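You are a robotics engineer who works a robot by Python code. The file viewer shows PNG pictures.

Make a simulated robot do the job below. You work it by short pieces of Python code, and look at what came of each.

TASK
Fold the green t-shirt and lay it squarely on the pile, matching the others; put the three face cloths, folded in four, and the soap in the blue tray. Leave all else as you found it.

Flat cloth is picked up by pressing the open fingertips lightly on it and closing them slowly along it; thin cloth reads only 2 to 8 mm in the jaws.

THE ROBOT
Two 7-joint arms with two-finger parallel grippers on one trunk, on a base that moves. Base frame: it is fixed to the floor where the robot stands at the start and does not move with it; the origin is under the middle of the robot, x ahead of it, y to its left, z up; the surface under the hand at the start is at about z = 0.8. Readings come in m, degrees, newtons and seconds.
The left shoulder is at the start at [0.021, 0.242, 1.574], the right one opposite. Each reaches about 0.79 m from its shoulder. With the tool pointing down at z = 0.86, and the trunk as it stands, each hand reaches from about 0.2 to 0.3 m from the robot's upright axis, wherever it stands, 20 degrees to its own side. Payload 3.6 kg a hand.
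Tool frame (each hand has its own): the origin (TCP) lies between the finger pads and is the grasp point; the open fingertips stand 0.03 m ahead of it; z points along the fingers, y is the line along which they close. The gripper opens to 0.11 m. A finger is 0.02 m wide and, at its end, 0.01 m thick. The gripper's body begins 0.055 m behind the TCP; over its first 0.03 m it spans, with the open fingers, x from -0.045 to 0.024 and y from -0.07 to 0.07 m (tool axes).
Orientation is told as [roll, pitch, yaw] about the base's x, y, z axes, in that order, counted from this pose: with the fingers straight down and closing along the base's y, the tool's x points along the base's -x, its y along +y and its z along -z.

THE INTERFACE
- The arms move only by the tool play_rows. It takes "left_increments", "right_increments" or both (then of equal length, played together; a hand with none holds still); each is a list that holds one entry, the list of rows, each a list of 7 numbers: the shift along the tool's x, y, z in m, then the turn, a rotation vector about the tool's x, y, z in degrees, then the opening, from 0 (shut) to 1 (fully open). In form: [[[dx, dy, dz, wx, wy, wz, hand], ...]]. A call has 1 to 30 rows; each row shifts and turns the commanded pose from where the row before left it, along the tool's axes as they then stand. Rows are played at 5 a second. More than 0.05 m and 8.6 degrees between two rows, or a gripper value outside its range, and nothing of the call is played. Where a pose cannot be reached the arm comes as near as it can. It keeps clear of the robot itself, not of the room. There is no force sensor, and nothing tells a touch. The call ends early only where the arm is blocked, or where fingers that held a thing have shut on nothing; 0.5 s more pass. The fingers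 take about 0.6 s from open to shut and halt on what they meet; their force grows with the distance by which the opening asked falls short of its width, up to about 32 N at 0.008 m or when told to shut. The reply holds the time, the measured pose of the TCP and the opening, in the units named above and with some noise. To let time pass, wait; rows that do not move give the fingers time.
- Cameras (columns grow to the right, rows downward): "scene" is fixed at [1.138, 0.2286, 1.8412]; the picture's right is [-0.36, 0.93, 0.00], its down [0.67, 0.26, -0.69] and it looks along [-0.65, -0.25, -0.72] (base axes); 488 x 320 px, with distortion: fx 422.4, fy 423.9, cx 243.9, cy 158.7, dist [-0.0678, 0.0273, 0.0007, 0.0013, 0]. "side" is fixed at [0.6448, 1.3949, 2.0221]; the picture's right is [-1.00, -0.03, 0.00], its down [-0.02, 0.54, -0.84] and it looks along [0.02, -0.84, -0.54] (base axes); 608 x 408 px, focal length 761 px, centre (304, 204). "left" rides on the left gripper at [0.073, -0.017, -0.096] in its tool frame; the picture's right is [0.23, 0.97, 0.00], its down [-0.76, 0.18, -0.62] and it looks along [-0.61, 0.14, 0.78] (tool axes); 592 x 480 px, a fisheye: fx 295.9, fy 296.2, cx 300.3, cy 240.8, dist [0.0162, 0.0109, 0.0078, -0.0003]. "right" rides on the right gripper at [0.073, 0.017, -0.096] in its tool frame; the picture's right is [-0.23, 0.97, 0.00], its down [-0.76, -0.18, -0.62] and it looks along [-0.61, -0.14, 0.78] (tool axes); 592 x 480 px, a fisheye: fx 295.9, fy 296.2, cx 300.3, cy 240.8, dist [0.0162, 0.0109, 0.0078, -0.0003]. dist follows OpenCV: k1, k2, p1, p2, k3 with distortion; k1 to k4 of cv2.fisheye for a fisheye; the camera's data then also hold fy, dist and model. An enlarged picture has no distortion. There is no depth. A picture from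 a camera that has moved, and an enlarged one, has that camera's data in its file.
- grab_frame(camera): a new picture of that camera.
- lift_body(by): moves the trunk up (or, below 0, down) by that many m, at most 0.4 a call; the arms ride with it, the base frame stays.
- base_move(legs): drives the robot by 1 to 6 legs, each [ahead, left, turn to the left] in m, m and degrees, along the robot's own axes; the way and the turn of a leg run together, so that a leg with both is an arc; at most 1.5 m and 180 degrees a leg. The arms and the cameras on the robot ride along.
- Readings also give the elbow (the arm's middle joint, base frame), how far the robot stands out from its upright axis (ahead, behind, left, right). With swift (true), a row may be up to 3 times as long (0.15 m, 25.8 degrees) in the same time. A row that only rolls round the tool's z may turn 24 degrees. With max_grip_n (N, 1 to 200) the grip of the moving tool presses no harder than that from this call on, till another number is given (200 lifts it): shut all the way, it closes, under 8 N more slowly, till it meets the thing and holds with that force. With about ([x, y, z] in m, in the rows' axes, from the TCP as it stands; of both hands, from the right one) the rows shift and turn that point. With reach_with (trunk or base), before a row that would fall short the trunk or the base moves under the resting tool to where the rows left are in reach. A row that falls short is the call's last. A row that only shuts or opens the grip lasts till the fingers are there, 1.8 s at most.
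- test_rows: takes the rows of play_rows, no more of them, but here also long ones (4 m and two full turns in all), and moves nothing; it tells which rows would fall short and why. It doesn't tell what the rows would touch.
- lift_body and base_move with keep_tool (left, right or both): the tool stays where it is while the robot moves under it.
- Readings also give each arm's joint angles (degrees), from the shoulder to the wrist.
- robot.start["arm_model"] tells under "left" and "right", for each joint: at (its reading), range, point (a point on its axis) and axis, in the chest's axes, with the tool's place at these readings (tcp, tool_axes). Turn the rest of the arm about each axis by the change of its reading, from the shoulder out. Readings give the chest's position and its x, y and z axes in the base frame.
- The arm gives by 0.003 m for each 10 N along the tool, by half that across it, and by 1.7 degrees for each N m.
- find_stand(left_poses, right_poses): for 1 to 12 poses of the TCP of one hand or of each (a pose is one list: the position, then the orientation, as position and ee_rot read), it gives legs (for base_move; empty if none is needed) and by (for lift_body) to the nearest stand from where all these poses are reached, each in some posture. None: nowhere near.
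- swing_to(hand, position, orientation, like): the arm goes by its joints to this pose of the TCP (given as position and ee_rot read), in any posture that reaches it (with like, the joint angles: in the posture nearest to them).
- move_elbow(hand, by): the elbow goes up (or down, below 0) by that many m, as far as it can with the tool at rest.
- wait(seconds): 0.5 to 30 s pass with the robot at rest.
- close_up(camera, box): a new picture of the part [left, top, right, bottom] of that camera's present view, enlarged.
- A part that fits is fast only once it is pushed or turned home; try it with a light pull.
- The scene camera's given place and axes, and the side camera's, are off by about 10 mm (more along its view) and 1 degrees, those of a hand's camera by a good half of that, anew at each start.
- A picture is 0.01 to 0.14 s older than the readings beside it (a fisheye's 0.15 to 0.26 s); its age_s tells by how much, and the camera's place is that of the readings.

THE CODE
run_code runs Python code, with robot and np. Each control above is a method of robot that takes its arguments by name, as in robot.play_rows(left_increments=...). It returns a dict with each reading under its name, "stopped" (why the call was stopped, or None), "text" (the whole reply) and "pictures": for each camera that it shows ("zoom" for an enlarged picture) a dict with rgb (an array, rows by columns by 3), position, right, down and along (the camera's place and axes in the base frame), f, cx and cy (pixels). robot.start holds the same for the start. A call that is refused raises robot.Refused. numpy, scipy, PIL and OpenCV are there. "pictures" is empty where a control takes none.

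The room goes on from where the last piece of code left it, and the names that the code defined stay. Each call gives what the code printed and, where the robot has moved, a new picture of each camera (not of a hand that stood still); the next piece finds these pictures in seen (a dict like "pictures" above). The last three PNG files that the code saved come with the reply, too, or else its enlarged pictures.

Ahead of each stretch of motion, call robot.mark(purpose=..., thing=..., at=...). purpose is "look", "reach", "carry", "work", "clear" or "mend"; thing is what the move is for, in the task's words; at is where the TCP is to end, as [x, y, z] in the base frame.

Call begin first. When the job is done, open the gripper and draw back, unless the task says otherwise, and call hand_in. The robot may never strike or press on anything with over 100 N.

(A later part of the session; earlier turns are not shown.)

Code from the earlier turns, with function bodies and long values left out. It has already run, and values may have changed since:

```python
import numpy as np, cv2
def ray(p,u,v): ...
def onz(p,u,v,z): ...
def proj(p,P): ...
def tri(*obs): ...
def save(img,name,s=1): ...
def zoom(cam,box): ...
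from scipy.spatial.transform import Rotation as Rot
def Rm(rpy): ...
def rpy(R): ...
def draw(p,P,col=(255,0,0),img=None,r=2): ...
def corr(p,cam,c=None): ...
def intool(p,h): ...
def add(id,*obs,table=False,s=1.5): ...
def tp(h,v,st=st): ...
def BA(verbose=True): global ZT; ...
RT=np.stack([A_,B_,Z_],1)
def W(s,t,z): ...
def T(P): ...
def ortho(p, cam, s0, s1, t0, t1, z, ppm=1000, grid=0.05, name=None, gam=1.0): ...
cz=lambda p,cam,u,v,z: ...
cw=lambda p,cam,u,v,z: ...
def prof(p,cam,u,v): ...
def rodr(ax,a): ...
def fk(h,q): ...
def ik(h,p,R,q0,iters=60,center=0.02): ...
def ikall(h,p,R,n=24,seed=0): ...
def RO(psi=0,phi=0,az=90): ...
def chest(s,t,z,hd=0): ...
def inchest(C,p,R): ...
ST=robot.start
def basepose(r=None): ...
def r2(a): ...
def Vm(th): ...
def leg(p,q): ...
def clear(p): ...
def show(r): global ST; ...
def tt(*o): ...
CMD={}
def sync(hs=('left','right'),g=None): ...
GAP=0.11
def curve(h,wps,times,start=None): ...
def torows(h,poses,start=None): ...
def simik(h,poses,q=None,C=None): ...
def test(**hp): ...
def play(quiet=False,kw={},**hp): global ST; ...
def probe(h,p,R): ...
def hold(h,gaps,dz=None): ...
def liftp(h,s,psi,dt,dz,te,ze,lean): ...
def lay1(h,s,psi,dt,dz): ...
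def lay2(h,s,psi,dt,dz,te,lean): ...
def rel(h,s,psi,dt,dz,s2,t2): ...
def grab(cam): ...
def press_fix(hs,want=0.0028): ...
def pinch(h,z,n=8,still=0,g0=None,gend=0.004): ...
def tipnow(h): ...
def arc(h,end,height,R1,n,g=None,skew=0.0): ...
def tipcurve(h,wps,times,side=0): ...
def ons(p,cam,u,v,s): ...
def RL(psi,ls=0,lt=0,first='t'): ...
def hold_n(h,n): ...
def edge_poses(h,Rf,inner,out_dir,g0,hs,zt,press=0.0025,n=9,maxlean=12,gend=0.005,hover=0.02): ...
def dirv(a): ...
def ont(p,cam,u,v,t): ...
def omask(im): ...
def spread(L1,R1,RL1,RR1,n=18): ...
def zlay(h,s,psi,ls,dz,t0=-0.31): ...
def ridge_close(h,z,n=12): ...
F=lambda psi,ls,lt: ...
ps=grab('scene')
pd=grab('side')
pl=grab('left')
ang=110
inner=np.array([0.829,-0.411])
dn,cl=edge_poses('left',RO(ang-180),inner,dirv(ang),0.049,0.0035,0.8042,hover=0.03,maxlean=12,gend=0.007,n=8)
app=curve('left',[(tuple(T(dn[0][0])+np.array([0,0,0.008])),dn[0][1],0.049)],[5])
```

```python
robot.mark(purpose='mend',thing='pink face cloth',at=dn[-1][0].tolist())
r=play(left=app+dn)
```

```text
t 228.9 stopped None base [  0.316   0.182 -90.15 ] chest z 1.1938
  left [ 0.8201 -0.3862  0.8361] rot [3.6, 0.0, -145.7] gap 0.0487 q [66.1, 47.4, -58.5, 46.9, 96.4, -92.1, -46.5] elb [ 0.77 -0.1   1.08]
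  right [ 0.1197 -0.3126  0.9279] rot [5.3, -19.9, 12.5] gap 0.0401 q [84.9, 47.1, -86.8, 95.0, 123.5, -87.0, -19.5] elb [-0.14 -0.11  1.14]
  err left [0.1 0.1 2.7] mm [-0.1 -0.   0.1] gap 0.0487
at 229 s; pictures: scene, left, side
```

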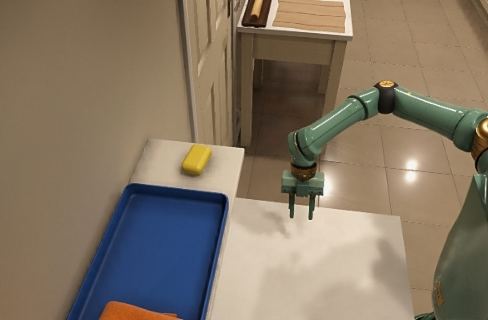

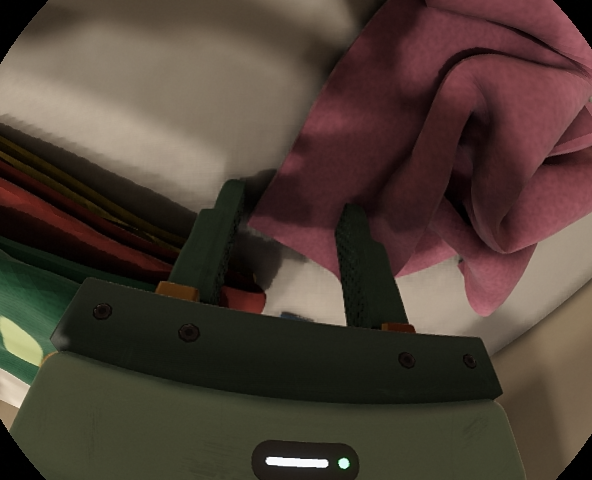

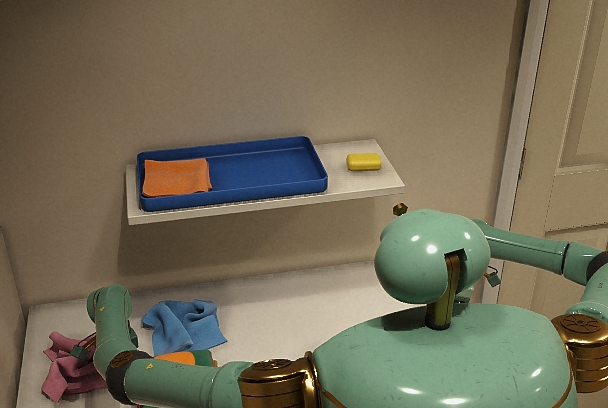

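```python
robot.mark(purpose='reach',thing='pink face cloth',at=cl[-1][0].tolist())
r=play(left=cl)
z=zoom('left',[180,100,440,310]);save(z['rgb'],'a.png',1)
```

```text
t 235.8 stopped None base [  0.316   0.182 -90.15 ] chest z 1.1937
  left [ 0.8253 -0.4004  0.8364] rot [12.0, -0.1, -145.9] gap 0.0065 q [63.5, 50.1, -57.9, 53.0, 89.8, -81.8, -46.8] elb [ 0.78 -0.08  1.08]
  right [ 0.1198 -0.3125  0.928 ] rot [5.3, -19.9, 12.5] gap 0.0401 q [84.9, 47.1, -86.8, 95.1, 123.5, -87.0, -19.5] elb [-0.14 -0.11  1.14]
  err left [-0.4  1.5  3.8] mm [-0.   0.1 -0. ] gap 0.0065
at 236 s; pictures: scene, left, side, a.png
```

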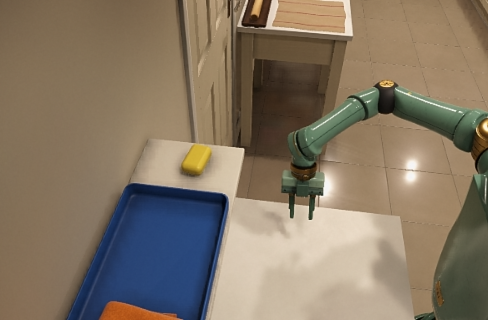

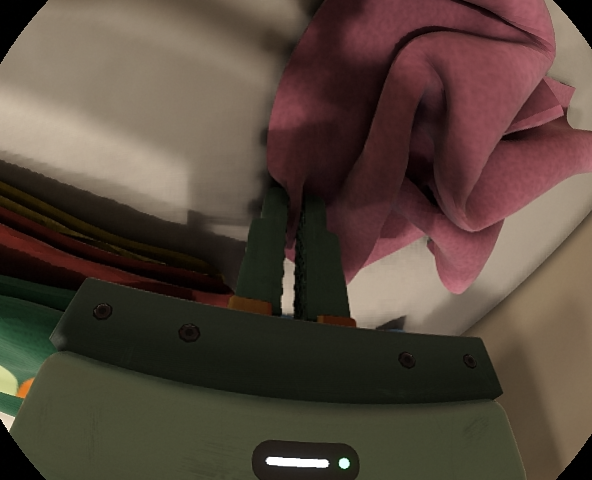

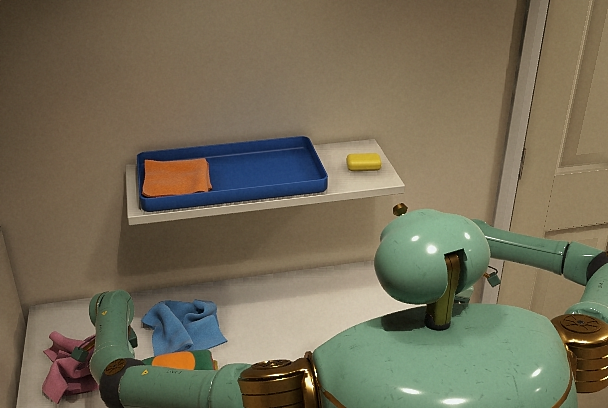

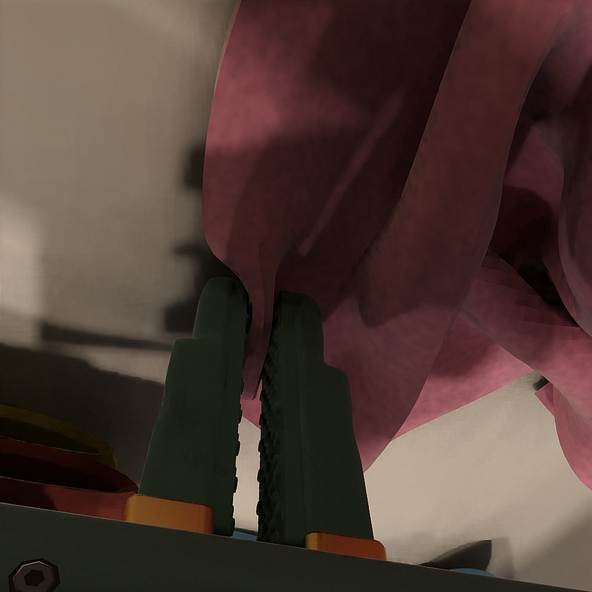

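```python
pl_=tipcurve('left',[((0.845,-0.41,0.88),RL(-75,0,14),None),((0.865,-0.41,1.04),RL(-80,0,24),None),((0.845,-0.375,1.22),RL(-88,0,40),None),((0.76,-0.345,1.275),F(-90,4,44),None),((0.56,-0.30,1.265),F(-90,12,42),None),((0.44,-0.28,1.215),F(-90,18,36),None)],[4,9,15,19,25,30])
pr_=hold_n('right',15)+curve('right',[((0.14,-0.28,0.98),RL(90,-70,0),0.06)],[15])
def maxrot(h,p):
    a=np.array(torows(h,p));return np.linalg.norm(a[:,:3],axis=1).max().round(4),np.linalg.norm(a[:,3:6],axis=1).max().round(2)
print(maxrot('left',pl_),maxrot('right',pr_))
test(left=pl_,right=pr_)
simik('left',pl_)
```

```text
(np.float64(0.0366), np.float64(2.98)) (np.float64(0.0064), np.float64(3.35))
every row is in reach
    left 2 [ 0.839 -0.403  0.884] [ 66.  54. -54.  55.  95. -87. -52.] err 0.000 0.0 elb [ 0.79 -0.07  1.1 ] wr [ 0.84 -0.36  1.07]
    left 5 [ 0.855 -0.401  0.967] [ 70.  60. -51.  63. 100. -94. -52.] err 0.000 0.0 elb [ 0.81 -0.06  1.13] wr [ 0.85 -0.34  1.15]
    left 8 [ 0.865 -0.398  1.067] [  79.   64.  -48.   67.  105. -102.  -51.] err 0.000 0.0 elb [ 0.83 -0.05  1.16] wr [ 0.87 -0.32  1.24]
    left 11 [ 0.859 -0.382  1.165] [  87.   68.  -46.   75.  109. -108.  -48.] err 0.000 0.0 elb [ 0.84 -0.03  1.18] wr [ 0.86 -0.28  1.33]
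    left 14 [ 0.845 -0.356  1.243] [  94.   72.  -44.   82.  113. -111.  -46.] err 0.000 0.0 elb [ 0.84 -0.01  1.2 ] wr [ 0.85 -0.23  1.39]
    left 17 [ 0.788 -0.332  1.292] [ 102.   71.  -47.   91.  120. -117.  -35.] err 0.000 0.0 elb [ 0.84 -0.01  1.22] wr [ 0.8  -0.2   1.43]
    left 20 [ 0.701 -0.309  1.295] [ 107.   71.  -52.  105.  125. -116.  -21.] err 0.000 0.0 elb [ 0.84 -0.01  1.23] wr [ 0.72 -0.18  1.43]
    left 23 [ 0.596 -0.286  1.29 ] [ 113.   64.  -58.  116.  127. -114.   -3.] err 0.000 0.0 elb [ 0.82 -0.04  1.25] wr [ 0.63 -0.16  1.43]
    left 26 [ 0.505 -0.271  1.268] [ 117.   55.  -65.  122.  125. -110.   11.] err 0.000 0.0 elb [ 0.79 -0.08  1.27] wr [ 0.55 -0.15  1.41]
    left 29 [ 0.449 -0.263  1.238] [ 116.   48.  -69.  124.  121. -104.   16.] err 0.000 0.0 elb [ 0.77 -0.11  1.27] wr [ 0.51 -0.16  1.38]
at 236 s; pictures: scene, side
```

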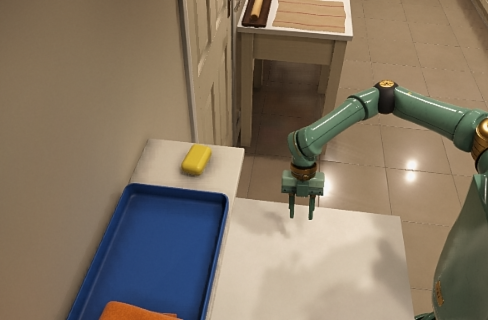

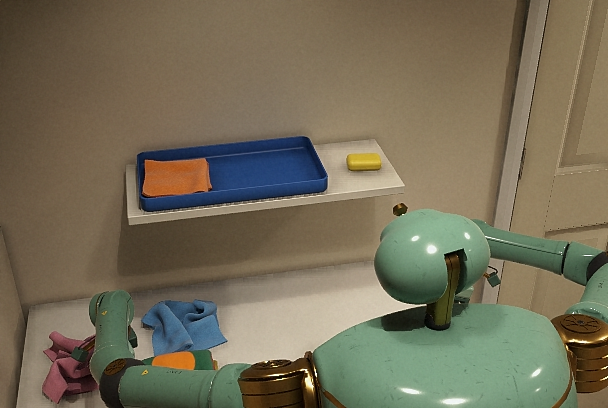

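```python
robot.mark(purpose='carry',thing='pink face cloth',at=pl_[-1][0].tolist())
r=play(left=pl_,right=pr_)
robot.wait(seconds=1.0)
```

```text
t 242.3 stopped None base [  0.316   0.182 -90.15 ] chest z 1.1929
  left [ 0.4495 -0.2628  1.2392] rot [37.4, -14.4, -176.5] gap 0.0062 q [108.9, 45.7, -59.8, 124.4, 123.4, -112.6, 20.9] elb [ 0.76 -0.12  1.25]
  right [ 0.1404 -0.2804  0.98  ] rot [0.1, -69.8, 14.3] gap 0.059 q [57.0, 59.3, -61.8, 99.6, 155.3, -64.5, -64.1] elb [-0.18 -0.03  1.08]
  err left [0.2 0.5 1.1] mm [-0.  -0.1  0.2] gap 0.0062
  err right [ 0.4 -0.4  0. ] mm [0.  0.2 0.2] gap 0.059
at 243 s; pictures: scene, right, left, side
```

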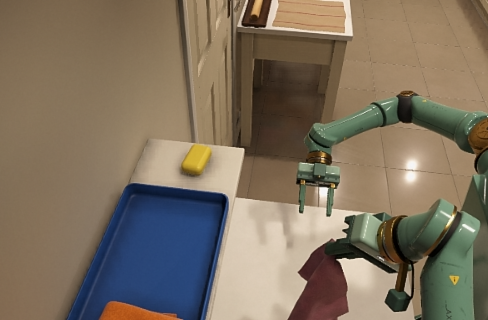

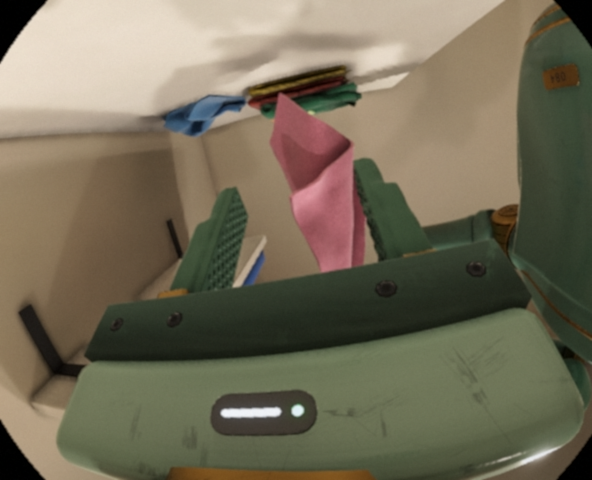

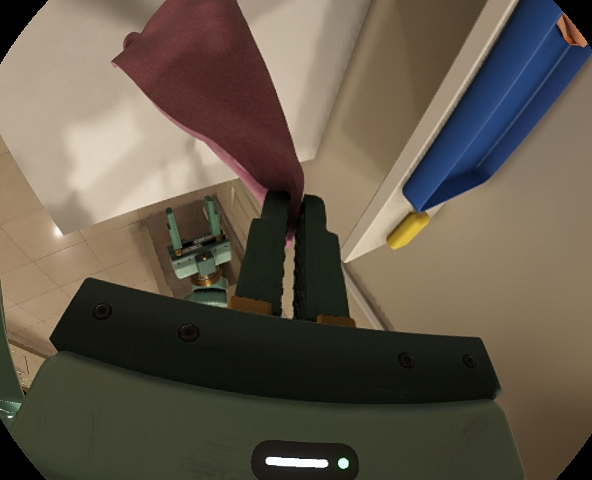

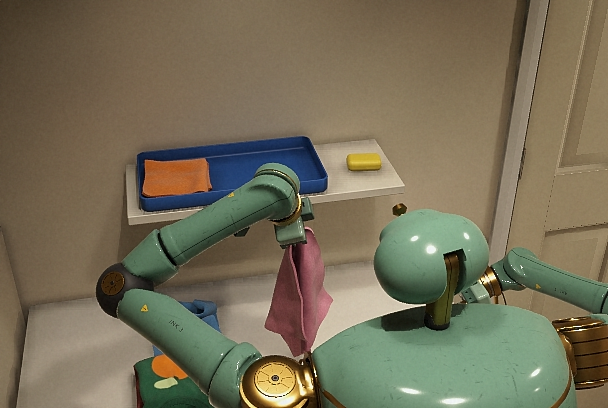

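```python
zs=zoom('side',[240,215,360,365]);zr=zoom('right',[220,80,420,280]);zc=zoom('scene',[270,220,390,320]);pl=grab('left');pr=grab('right')
save(zs['rgb'],'a.png',1.5);save(zr['rgb'],'b.png',1.5);save(zc['rgb'],'c.png',1.5)
print(zs['rgb'].shape,zr['rgb'].shape,zc['rgb'].shape)
```

```text
(408, 608, 3) (592, 592, 3) (321, 488, 3)
at 247 s; pictures: a.png, b.png, c.png
```

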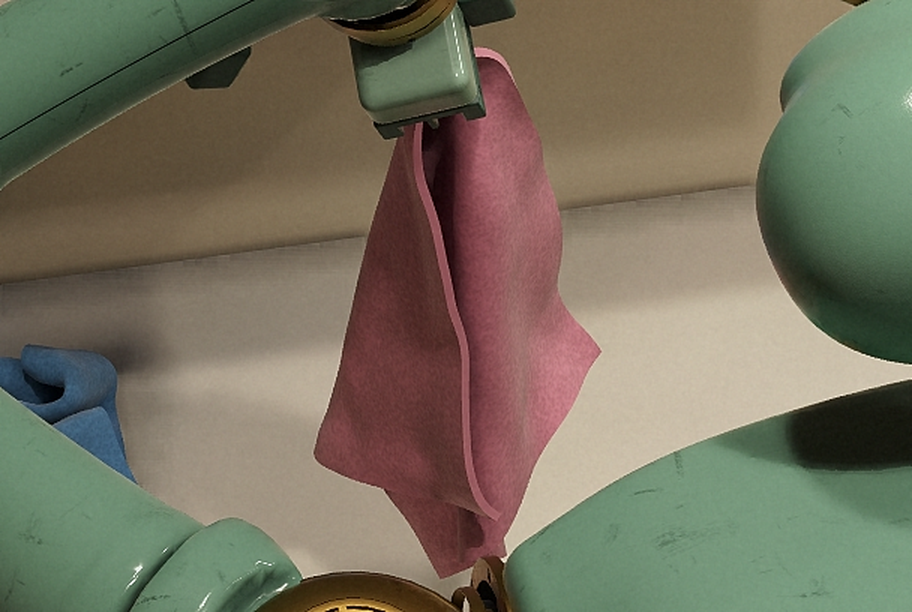

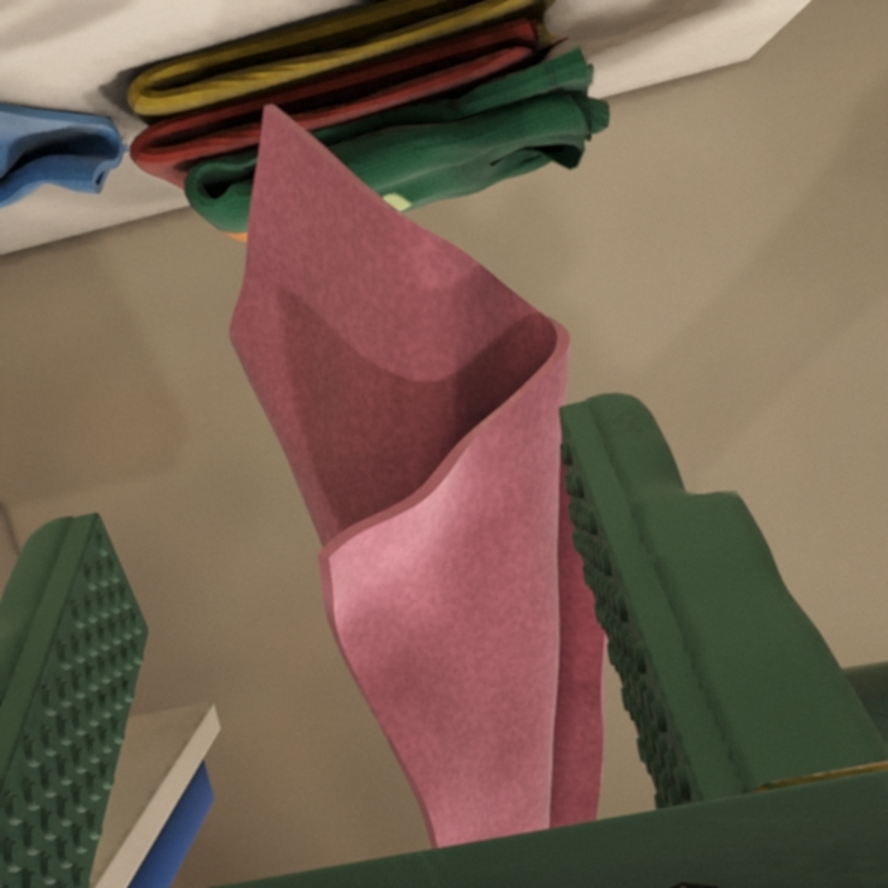

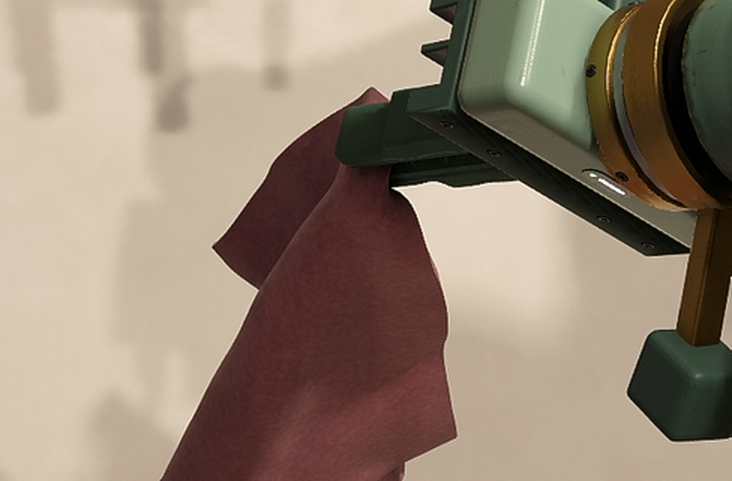

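```python
k=1.5
A=('side',zs,601/k,351/k);B=('right',zr,322/k,552/k);C=('scene',zc,213/k,247/k)
print(tt(A,B));print(tt(A,C));print(tt(A,B,C))
print('other corner',tt(('side',zs,497/k,519/k),('scene',zc,457/k,437/k)))
print('bottom',tt(('side',zs,441/k,578/k),('right',zr,270/k,104/k)))
# points of the edges by the corner
print('upper edge',tt(('side',zs,560/k,300/k),('scene',zc,272/k,160/k)))
print('fold low',tt(('side',zs,500/k,555/k),('right',zr,562/k,325/k)))
print(ont(zr,'right',335/k,635/k,-0.32))
```

```text
(array([ 0.355 , -0.3078,  1.0037]), [0.0004, 0.0004])
(array([ 0.3546, -0.3177,  0.9939]), [0.0029, 0.0029])
(array([ 0.3576, -0.3122,  1.0014]), [0.0037, 0.005, 0.0068])
other corner (array([ 0.4342, -0.2061,  0.9946]), [0.0017, 0.0017])
bottom (array([ 0.4411, -0.3012,  0.8692]), [0.0006, 0.0006])
upper edge (array([ 0.3687, -0.2954,  1.0624]), [0.0152, 0.0152])
fold low (array([ 0.428 , -0.2201,  0.9583]), [0.0001, 0.0001])
[ 0.4301 -0.32    1.0476]
at 247 s; pictures: none, as the robot has not moved
```

```python
def dens(pl,n=200):
    pl=np.array(pl,float);d=np.r_[0,np.cumsum(np.linalg.norm(np.diff(pl,axis=0),axis=1))];u=np.linspace(0,d[-1],n)
    return np.c_[np.interp(u,d,pl[:,0]),np.interp(u,d,pl[:,1])]
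def match(c1,p1,pts,c2,p2,poly,k=1.5):
    for u,v in pts:
        best=min(((sum(tt((c1,p1,u/k,v/k),(c2,p2,a/k,b/k))[1]),a,b) for a,b in dens(poly,120)))
        print((u,v),np.round(best,4),tt((c1,p1,u/k,v/k),(c2,p2,best[1]/k,best[2]/k))[0])
print('lower');match('side',zs,[(601,351),(585,378),(570,405),(535,465),(510,520)],'right',zr,[(322,552),(380,520),(430,492),(470,440),(520,385),(562,335)])
print('upper');match('side',zs,[(575,318),(558,295),(562,240),(545,160)],'right',zr,[(322,552),(328,610),(360,690),(400,770),(432,845)])
print('lower sc');match('scene',zc,[(213,247),(235,268),(258,288)],'side',zs,[(601,351),(585,378),(570,405),(535,465),(510,520)])
print('upper sc');match('scene',zc,[(240,212),(272,160),(320,120)],'side',zs,[(601,351),(575,318),(558,295),(562,240),(545,160),(515,80)])
print(T(np.array(pr['position'])))
```

```text
lower
(601, 351) [  0.0008 322.     552.    ] [ 0.355  -0.3078  1.0037]
(585, 378) [  0.0002 370.3823 525.3063] [ 0.3672 -0.2928  1.0007]
(570, 405) [  0.0002 416.218  499.7179] [ 0.3787 -0.2778  0.9977]
(535, 465) [  0.0002 480.2919 428.6789] [ 0.4025 -0.2537  0.9831]
(510, 520) [  0.0002 535.3441 366.7333] [ 0.4203 -0.2318  0.9692]
upper
(575, 318) [  0.0002 329.9728 614.932 ] [ 0.3682 -0.3114  1.0255]
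(558, 295) [  0.0002 346.7096 656.774 ] [ 0.3775 -0.3106  1.0426]
(562, 240) [  0.0002 397.3444 764.6888] [ 0.3781 -0.3026  1.0835]
(545, 160) [  0.0138 432.     845.    ] [ 0.3895 -0.3018  1.1271]
lower sc
(213, 247) [  0.0004 594.4146 362.1129] [ 0.3557 -0.3169  0.9898]
(235, 268) [  0.0002 583.7743 380.2063] [ 0.3642 -0.3059  0.9881]
(258, 288) [  0.0004 573.5801 398.5558] [ 0.3723 -0.2946  0.9868]
upper sc
(240, 212) [  0.0002 559.6644 272.1151] [ 0.3768 -0.3106  1.0572]
(272, 160) [  0.     552.8285 196.84  ] [ 0.3831 -0.3028  1.111 ]
(320, 120) [  0.0002 532.2897 126.1058] [ 0.3971 -0.2898  1.1648]
[ 0.0247 -0.2636  0.944 ]
at 247 s; pictures: none, as the robot has not moved
```

```python
def TR(R): return RT.T@R
def rotz(a): return Rot.from_euler('z',a,degrees=True).as_matrix()
print(np.linalg.det(RT))
yaw=-28
tl=tipnow('left');c0=np.array([0.355,-0.308,1.004])
c1=tl+rotz(yaw)@(c0-tl);up1=rotz(yaw)@np.array([0.5,-0.066,0.865]);lo1=rotz(yaw)@np.array([0.61,0.775,-0.155]);n1=np.cross(lo1,up1);n1/=np.linalg.norm(n1)
print(c1,up1,lo1,n1)
def mkR(z,yh,like):
    z=np.array(z,float);z/=np.linalg.norm(z);y=np.array(yh,float);y=y-(y@z)*z;y/=np.linalg.norm(y)
    if (RT@y)@like[:,1]<0: y=-y
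    return RT@np.c_[np.cross(y,z),y,z]
Rg=mkR((0.96,0.2,-0.17),(0.2,-0.93,-0.3),CMD['right'][1])
print(TR(Rg).round(2),TR(CMD['right'][1]).round(2))
zg=TR(Rg)[:,2];xg=TR(Rg)[:,0]
grip=c1+0.022*lo1+0.019*up1
pre=grip-0.045*zg
pl_=tipcurve('left',[(tuple(tl),rotz(yaw)@CMD['left'][1],None)],[10])+[]
pl_=pl_+[pl_[-1]]*2
pr_=tipcurve('right',[(tuple(pre),Rg,0.05)],[12])
print(grip,pre,maxrot('left',pl_),maxrot('right',pr_))
test(left=pl_,right=pr_);simik('left',pl_);simik('right',pr_)
```

```text
1.0
[ 0.3518 -0.2648  1.004 ] [ 0.4105 -0.293   0.865 ] [ 0.9024  0.3979 -0.155 ] [ 0.301  -0.8506 -0.431 ]
[[-0.22 -0.15  0.96]
 [ 0.26  0.95  0.2 ]
 [-0.94  0.29 -0.17]] [[-0.34 -0.    0.94]
 [-0.    1.    0.  ]
 [-0.94 -0.   -0.34]]
[ 0.3795 -0.2616  1.017 ] [ 0.3361 -0.2707  1.0247] (np.float64(0.0009), np.float64(2.8)) (np.float64(0.0217), np.float64(1.73))
every row is in reach
    left 2 [ 0.452 -0.265  1.238] [ 107.   48.  -58.  123.  124. -107.    7.] err 0.000 0.0 elb [ 0.77 -0.12  1.24] wr [ 0.53 -0.17  1.38]
    left 5 [ 0.454 -0.267  1.238] [ 105.   50.  -57.  120.  127. -103.   -6.] err 0.000 0.0 elb [ 0.78 -0.11  1.23] wr [ 0.54 -0.18  1.38]
    left 8 [ 0.456 -0.269  1.238] [ 103.   50.  -56.  117.  131. -101.  -18.] err 0.000 0.0 elb [ 0.78 -0.11  1.23] wr [ 0.55 -0.2   1.38]
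    left 11 [ 0.456 -0.27   1.238] [ 103.   51.  -57.  116.  132. -100.  -22.] err 0.000 0.0 elb [ 0.78 -0.11  1.23] wr [ 0.56 -0.2   1.38]
    right 2 [ 0.166 -0.28   0.987] [ 52.  53. -53.  98. 152. -70. -54.] err 0.000 0.0 elb [-0.16 -0.04  1.05] wr [-0.01 -0.29  1.05]
    right 5 [ 0.223 -0.279  1.005] [ 51.  43. -48.  99. 144. -71. -41.] err 0.000 0.0 elb [-0.13 -0.06  1.02] wr [ 0.04 -0.3   1.06]
    right 8 [ 0.281 -0.277  1.023] [ 51.  33. -46.  98. 139. -72. -31.] err 0.000 0.0 elb [-0.08 -0.09  1.  ] wr [ 0.1  -0.31  1.06]
    right 11 [ 0.307 -0.277  1.03 ] [ 50.  27. -43.  95. 138. -76. -26.] err 0.000 0.0 elb [-0.05 -0.1   0.99] wr [ 0.12 -0.31  1.06]
at 248 s; pictures: scene, side
```

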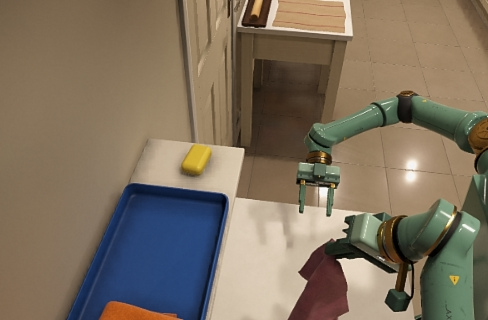

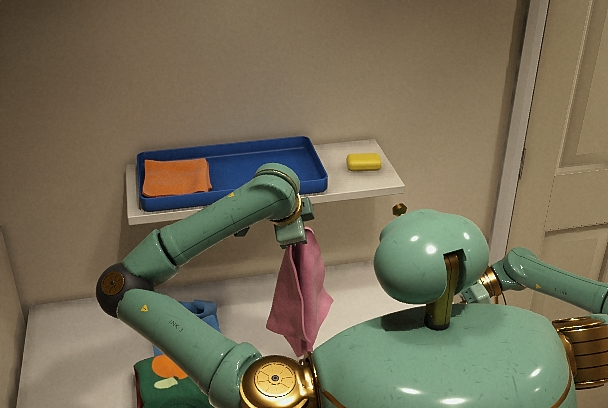

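```python
pre=grip-0.052*zg
pr_=tipcurve('right',[(tuple(pre),Rg,0.05)],[12])
robot.mark(purpose='reach',thing='pink face cloth',at=pr_[-1][0].tolist())
r=play(left=pl_,right=pr_)
zs=zoom('side',[240,215,360,365]);zr=zoom('right',[190,70,430,310]);zc=zoom('scene',[270,210,390,320])
save(zs['rgb'],'a.png',1.5);save(zr['rgb'],'b.png',1.5);save(zc['rgb'],'c.png',1.5)
```

```text
t 250.4 stopped None base [  0.316   0.182 -90.15 ] chest z 1.1935
  left [ 0.4569 -0.2698  1.2396] rot [37.3, -14.8, 155.5] gap 0.0062 q [96.4, 47.1, -47.2, 116.1, 132.8, -107.9, -17.3] elb [ 0.77 -0.12  1.2 ]
  right [ 0.3011 -0.278   1.0303] rot [59.4, -70.2, -34.9] gap 0.0499 q [61.8, 35.2, -61.9, 95.0, 150.9, -63.3, -39.5] elb [-0.09 -0.11  1.04]
  err left [ 0.9 -0.2  1.5] mm [0.3 0.2 0.1] gap 0.0062
  err right [ 0.7  0.1 -0.7] mm [-0.   0.1  0.1] gap 0.0499
at 251 s; pictures: scene, right, left, side, a.png, b.png, c.png
```

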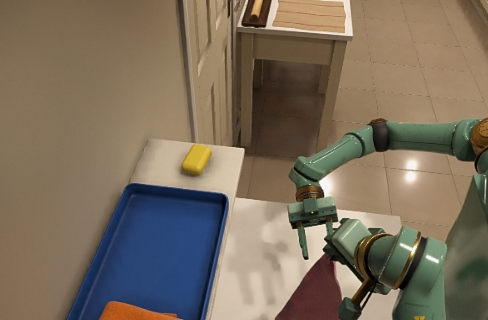

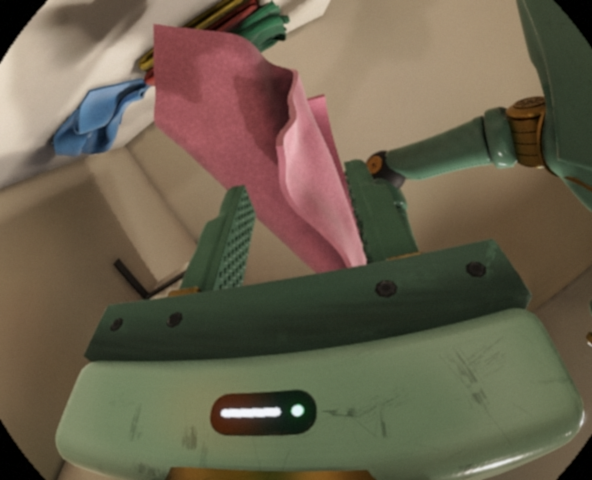

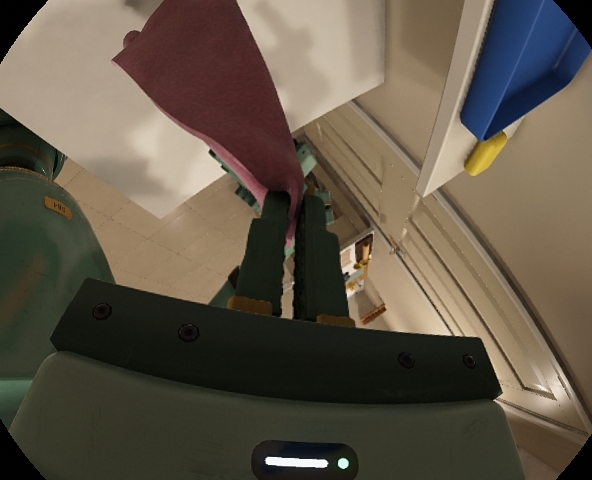

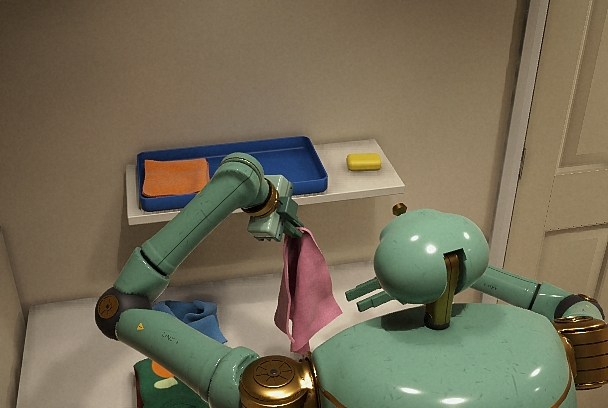

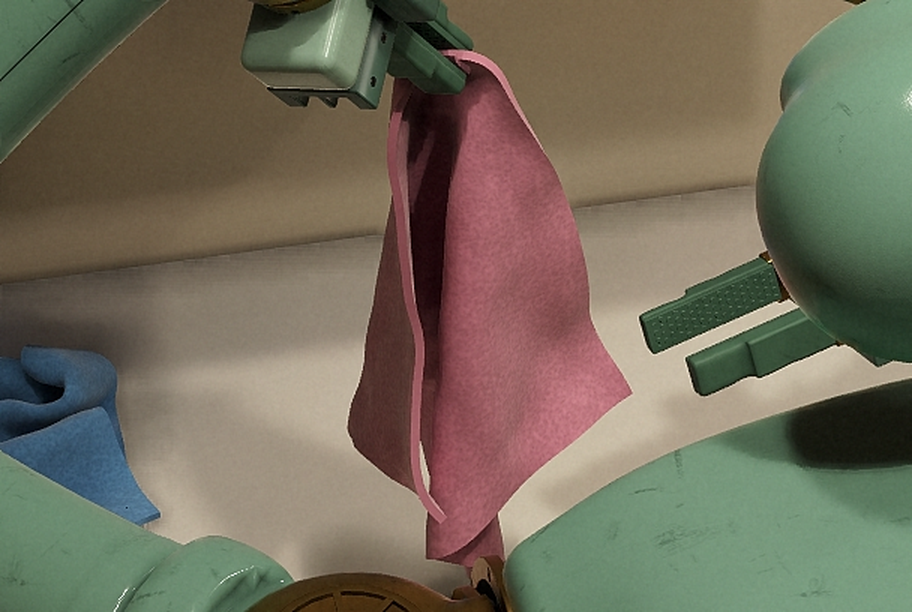

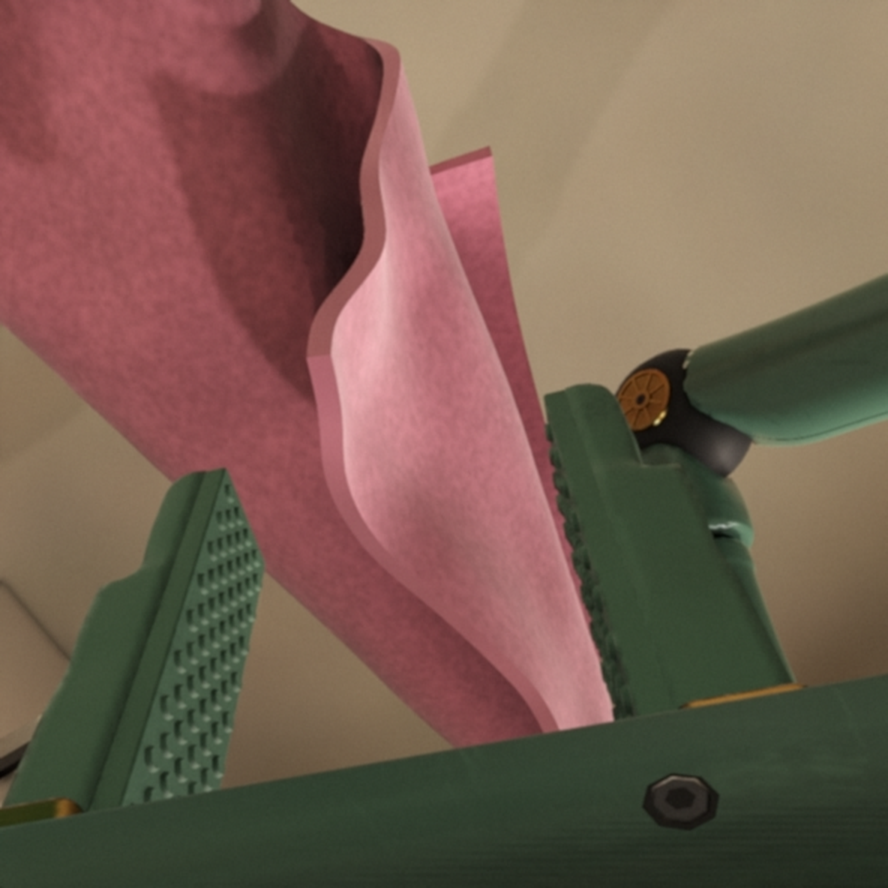

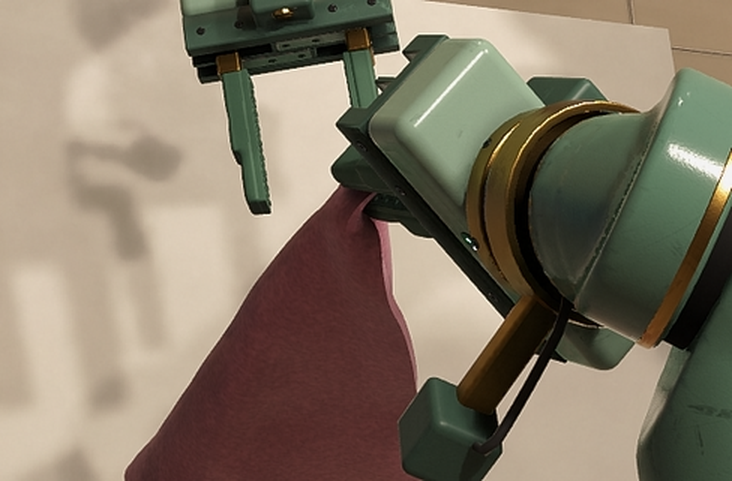

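```python
c,res=tt(('side',zs,633/k,393/k),('right',zr,331/k,355/k));print(c,res)
Rt_=TR(CMD['right'][1]);tp=tipnow('right')
print('corner in tool (from tip)',Rt_.T@(c-tp))
for q in [(('side',zs,590/k,318/k),('right',zr,400/k,560/k))]: print(tt(*q))
# fingertip check: near finger tip lower corner
print('finger',tt(('side',zs,655/k,353/k),('right',zr,226/k,468/k)),tp+Rt_@np.array([0.01,-0.025,0]))
```

```text
[ 0.3478 -0.2707  1.0052] [0.0004, 0.0004]
corner in tool (from tip) [ 0.0158 -0.0074  0.0217]
(array([ 0.3684, -0.281 ,  1.0501]), [0.0005, 0.0005])
finger (array([ 0.3303, -0.2936,  1.0091]), [0.0006, 0.0006]) [ 0.3307 -0.2932  1.0092]
at 251 s; pictures: none, as the robot has not moved
```

```python
g1=tp+Rt_@np.array([0.002,-0.003,0.050])
pr_=tipcurve('right',[(tuple(g1),None,0.036),(tuple(g1),None,0.0)],[5,8])
robot.mark(purpose='reach',thing='pink face cloth',at=pr_[-1][0].tolist())
r=play(right=pr_+[pr_[-1]])
zs=zoom('side',[240,215,360,365]);zr=zoom('right',[190,70,430,310])
save(zs['rgb'],'a.png',1.5);save(zr['rgb'],'b.png',1)
```

```text
t 258.6 stopped None base [  0.316   0.182 -90.15 ] chest z 1.1935
  left [ 0.457  -0.2696  1.2397] rot [37.4, -14.8, 155.5] gap 0.0062 q [96.4, 47.1, -47.2, 116.1, 132.8, -107.9, -17.3] elb [ 0.77 -0.12  1.2 ]
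  right [ 0.3489 -0.2704  1.019 ] rot [59.7, -70.1, -35.1] gap 0.0038 q [61.4, 28.9, -64.0, 93.9, 144.5, -58.1, -38.6] elb [-0.06 -0.12  1.03]
  err right [ 0.3 -0.  -0.7] mm [0.1 0.1 0.2] gap 0.0038
at 259 s; pictures: scene, right, side, a.png, b.png
```

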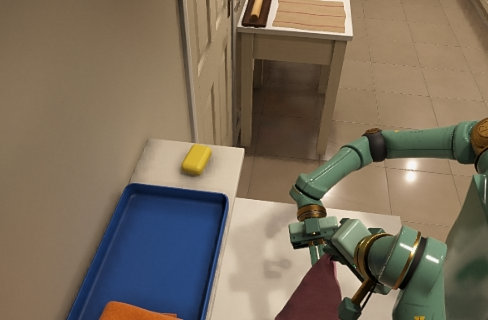

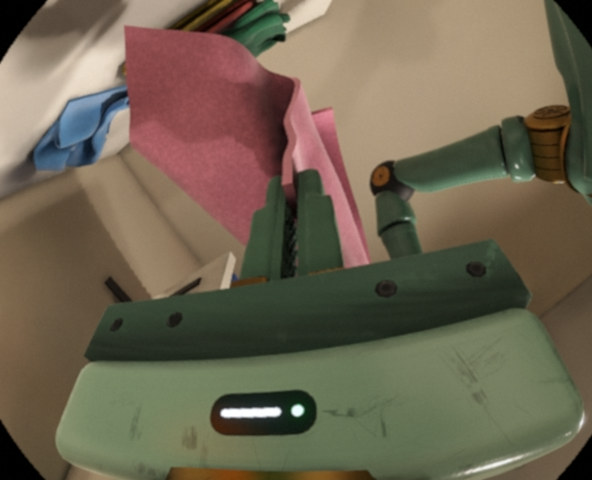

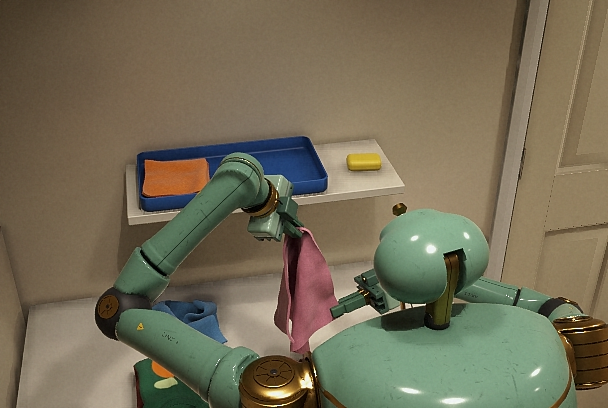

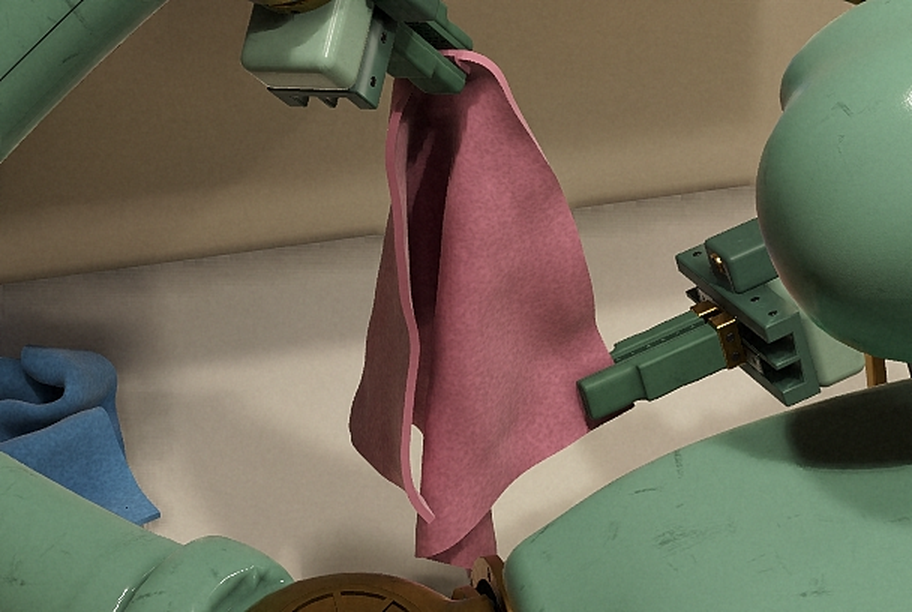

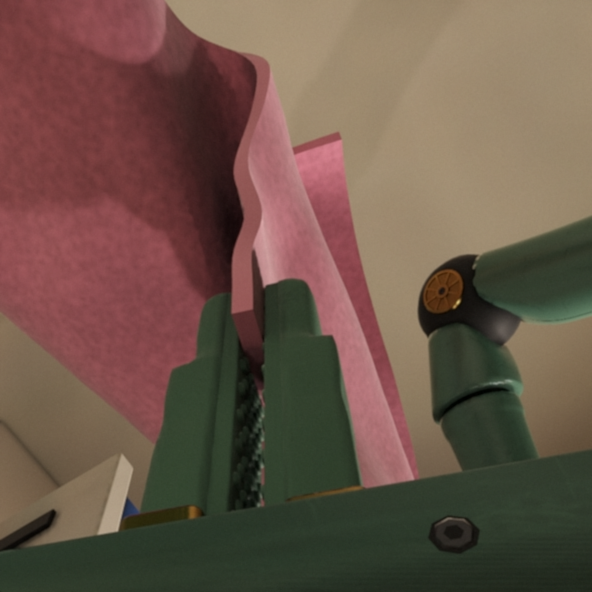

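```python
print(tipnow('left'),tipnow('right'),np.linalg.norm(tipnow('left')-tipnow('right')))
pl_,pr_=spread((0.39,-0.31,1.10),(0.172,-0.31,1.096),F(-90,42,15),F(90,-10,15),20)
print(maxrot('left',pl_),maxrot('right',pr_))
test(left=pl_,right=pr_);simik('left',pl_);simik('right',pr_)
for a,b in zip(pl_[::3],pr_[::3]): print(T(a[0]+0.03*a[1][:,2]).round(3),T(b[0]+0.03*b[1][:,2]).round(3))
```

```text
[ 0.44  -0.28   1.215] [ 0.3775 -0.2644  1.0146] 0.210485576991908
(np.float64(0.0111), np.float64(2.24)) (np.float64(0.0171), np.float64(4.94))
every row is in reach
    left 2 [ 0.452 -0.273  1.237] [  98.   47.  -51.  115.  132. -104.  -17.] err 0.000 0.0 elb [ 0.77 -0.12  1.21] wr [ 0.56 -0.21  1.38]
    left 5 [ 0.444 -0.278  1.233] [  99.   47.  -54.  113.  132. -101.  -15.] err 0.000 0.0 elb [ 0.77 -0.12  1.21] wr [ 0.55 -0.22  1.38]
    left 8 [ 0.436 -0.285  1.219] [ 98.  47. -56. 112. 131. -97. -13.] err 0.000 0.0 elb [ 0.77 -0.12  1.21] wr [ 0.55 -0.23  1.36]
    left 11 [ 0.427 -0.292  1.196] [ 95.  47. -57. 112. 128. -93. -11.] err 0.000 0.0 elb [ 0.76 -0.13  1.19] wr [ 0.54 -0.25  1.34]
    left 14 [ 0.419 -0.298  1.165] [ 90.  46. -58. 112. 125. -88.  -9.] err 0.000 0.0 elb [ 0.76 -0.13  1.17] wr [ 0.54 -0.26  1.31]
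    left 17 [ 0.413 -0.302  1.136] [ 86.  46. -58. 112. 121. -84.  -9.] err 0.000 0.0 elb [ 0.76 -0.12  1.16] wr [ 0.54 -0.26  1.27]
    left 19 [ 0.41  -0.304  1.122] [ 84.  46. -59. 112. 119. -82.  -8.] err 0.000 0.0 elb [ 0.76 -0.12  1.15] wr [ 0.54 -0.27  1.26]
    right 2 [ 0.32  -0.273  1.032] [ 62.  32. -59.  98. 137. -64. -28.] err 0.000 0.0 elb [-0.07 -0.12  1.04] wr [ 0.14 -0.31  1.09]
    right 5 [ 0.278 -0.278  1.052] [ 67.  38. -57. 103. 132. -72. -17.] err 0.000 0.0 elb [-0.1  -0.12  1.07] wr [ 0.11 -0.3   1.14]
    right 8 [ 0.234 -0.284  1.077] [ 76.  43. -58. 106. 131. -83.  -7.] err 0.000 0.0 elb [-0.12 -0.12  1.11] wr [ 0.09 -0.29  1.2 ]
    right 11 [ 0.199 -0.29   1.1  ] [ 86.  45. -62. 108. 130. -94.   1.] err 0.000 0.0 elb [-0.13 -0.12  1.15] wr [ 0.09 -0.28  1.26]
    right 14 [ 0.178 -0.296  1.116] [  95.   45.  -68.  110.  129. -103.    7.] err 0.000 0.0 elb [-0.13 -0.13  1.19] wr [ 0.1  -0.27  1.29]
    right 17 [ 0.169 -0.3    1.123] [ 102.   43.  -74.  111.  127. -108.   11.] err 0.000 0.0 elb [-0.12 -0.13  1.22] wr [ 0.12 -0.26  1.3 ]
    right 19 [ 0.167 -0.302  1.125] [ 105.   42.  -77.  111.  126. -109.   13.] err 0.000 0.0 elb [-0.12 -0.13  1.23] wr [ 0.13 -0.25  1.31]
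[ 0.439 -0.281  1.215] [ 0.37  -0.265  1.017]
[ 0.433 -0.284  1.213] [ 0.334 -0.27   1.027]
[ 0.425 -0.289  1.206] [ 0.288 -0.277  1.044]
[ 0.415 -0.295  1.19 ] [ 0.242 -0.285  1.064]
[ 0.405 -0.301  1.164] [ 0.206 -0.295  1.081]
[ 0.397 -0.306  1.133] [ 0.184 -0.303  1.092]
[ 0.391 -0.309  1.106] [ 0.174 -0.309  1.096]
at 259 s; pictures: scene, side
```

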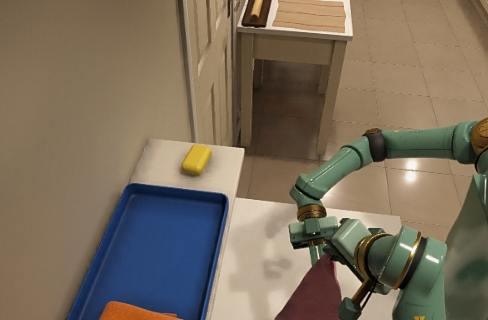

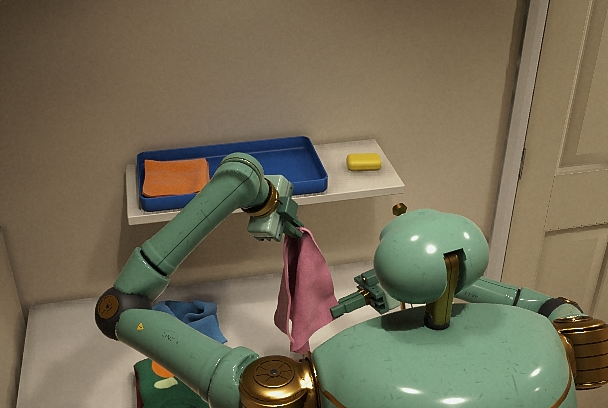

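```python
robot.mark(purpose='work',thing='pink face cloth',at=pl_[-1][0].tolist())
r=play(left=pl_,right=pr_)
zs=zoom('side',[270,210,460,340]);zc=zoom('scene',[220,130,400,300]);pl=grab('left');pr=grab('right')
save(zs['rgb'],'a.png',1.5);save(zc['rgb'],'b.png',1.5)
```

```text
t 263.1 stopped None base [  0.316   0.182 -90.15 ] chest z 1.1939
  left [ 0.4109 -0.3039  1.1224] rot [20.2, -40.4, -179.4] gap 0.0062 q [77.3, 43.2, -50.2, 112.7, 118.7, -89.1, -5.6] elb [ 0.75 -0.13  1.12]
  right [ 0.1675 -0.3029  1.1247] rot [-14.9, -9.5, 16.6] gap 0.0038 q [111.8, 42.9, -85.4, 110.8, 126.2, -102.2, 9.4] elb [-0.12 -0.13  1.25]
  err left [0.8 0.4 0.9] mm [-0.2  0.2 -0.2] gap 0.0062
  err right [ 0.7 -0.6  0.2] mm [ 0.3  0.2 -0.1] gap 0.0038
at 264 s; pictures: scene, right, left, side, a.png, b.png
```

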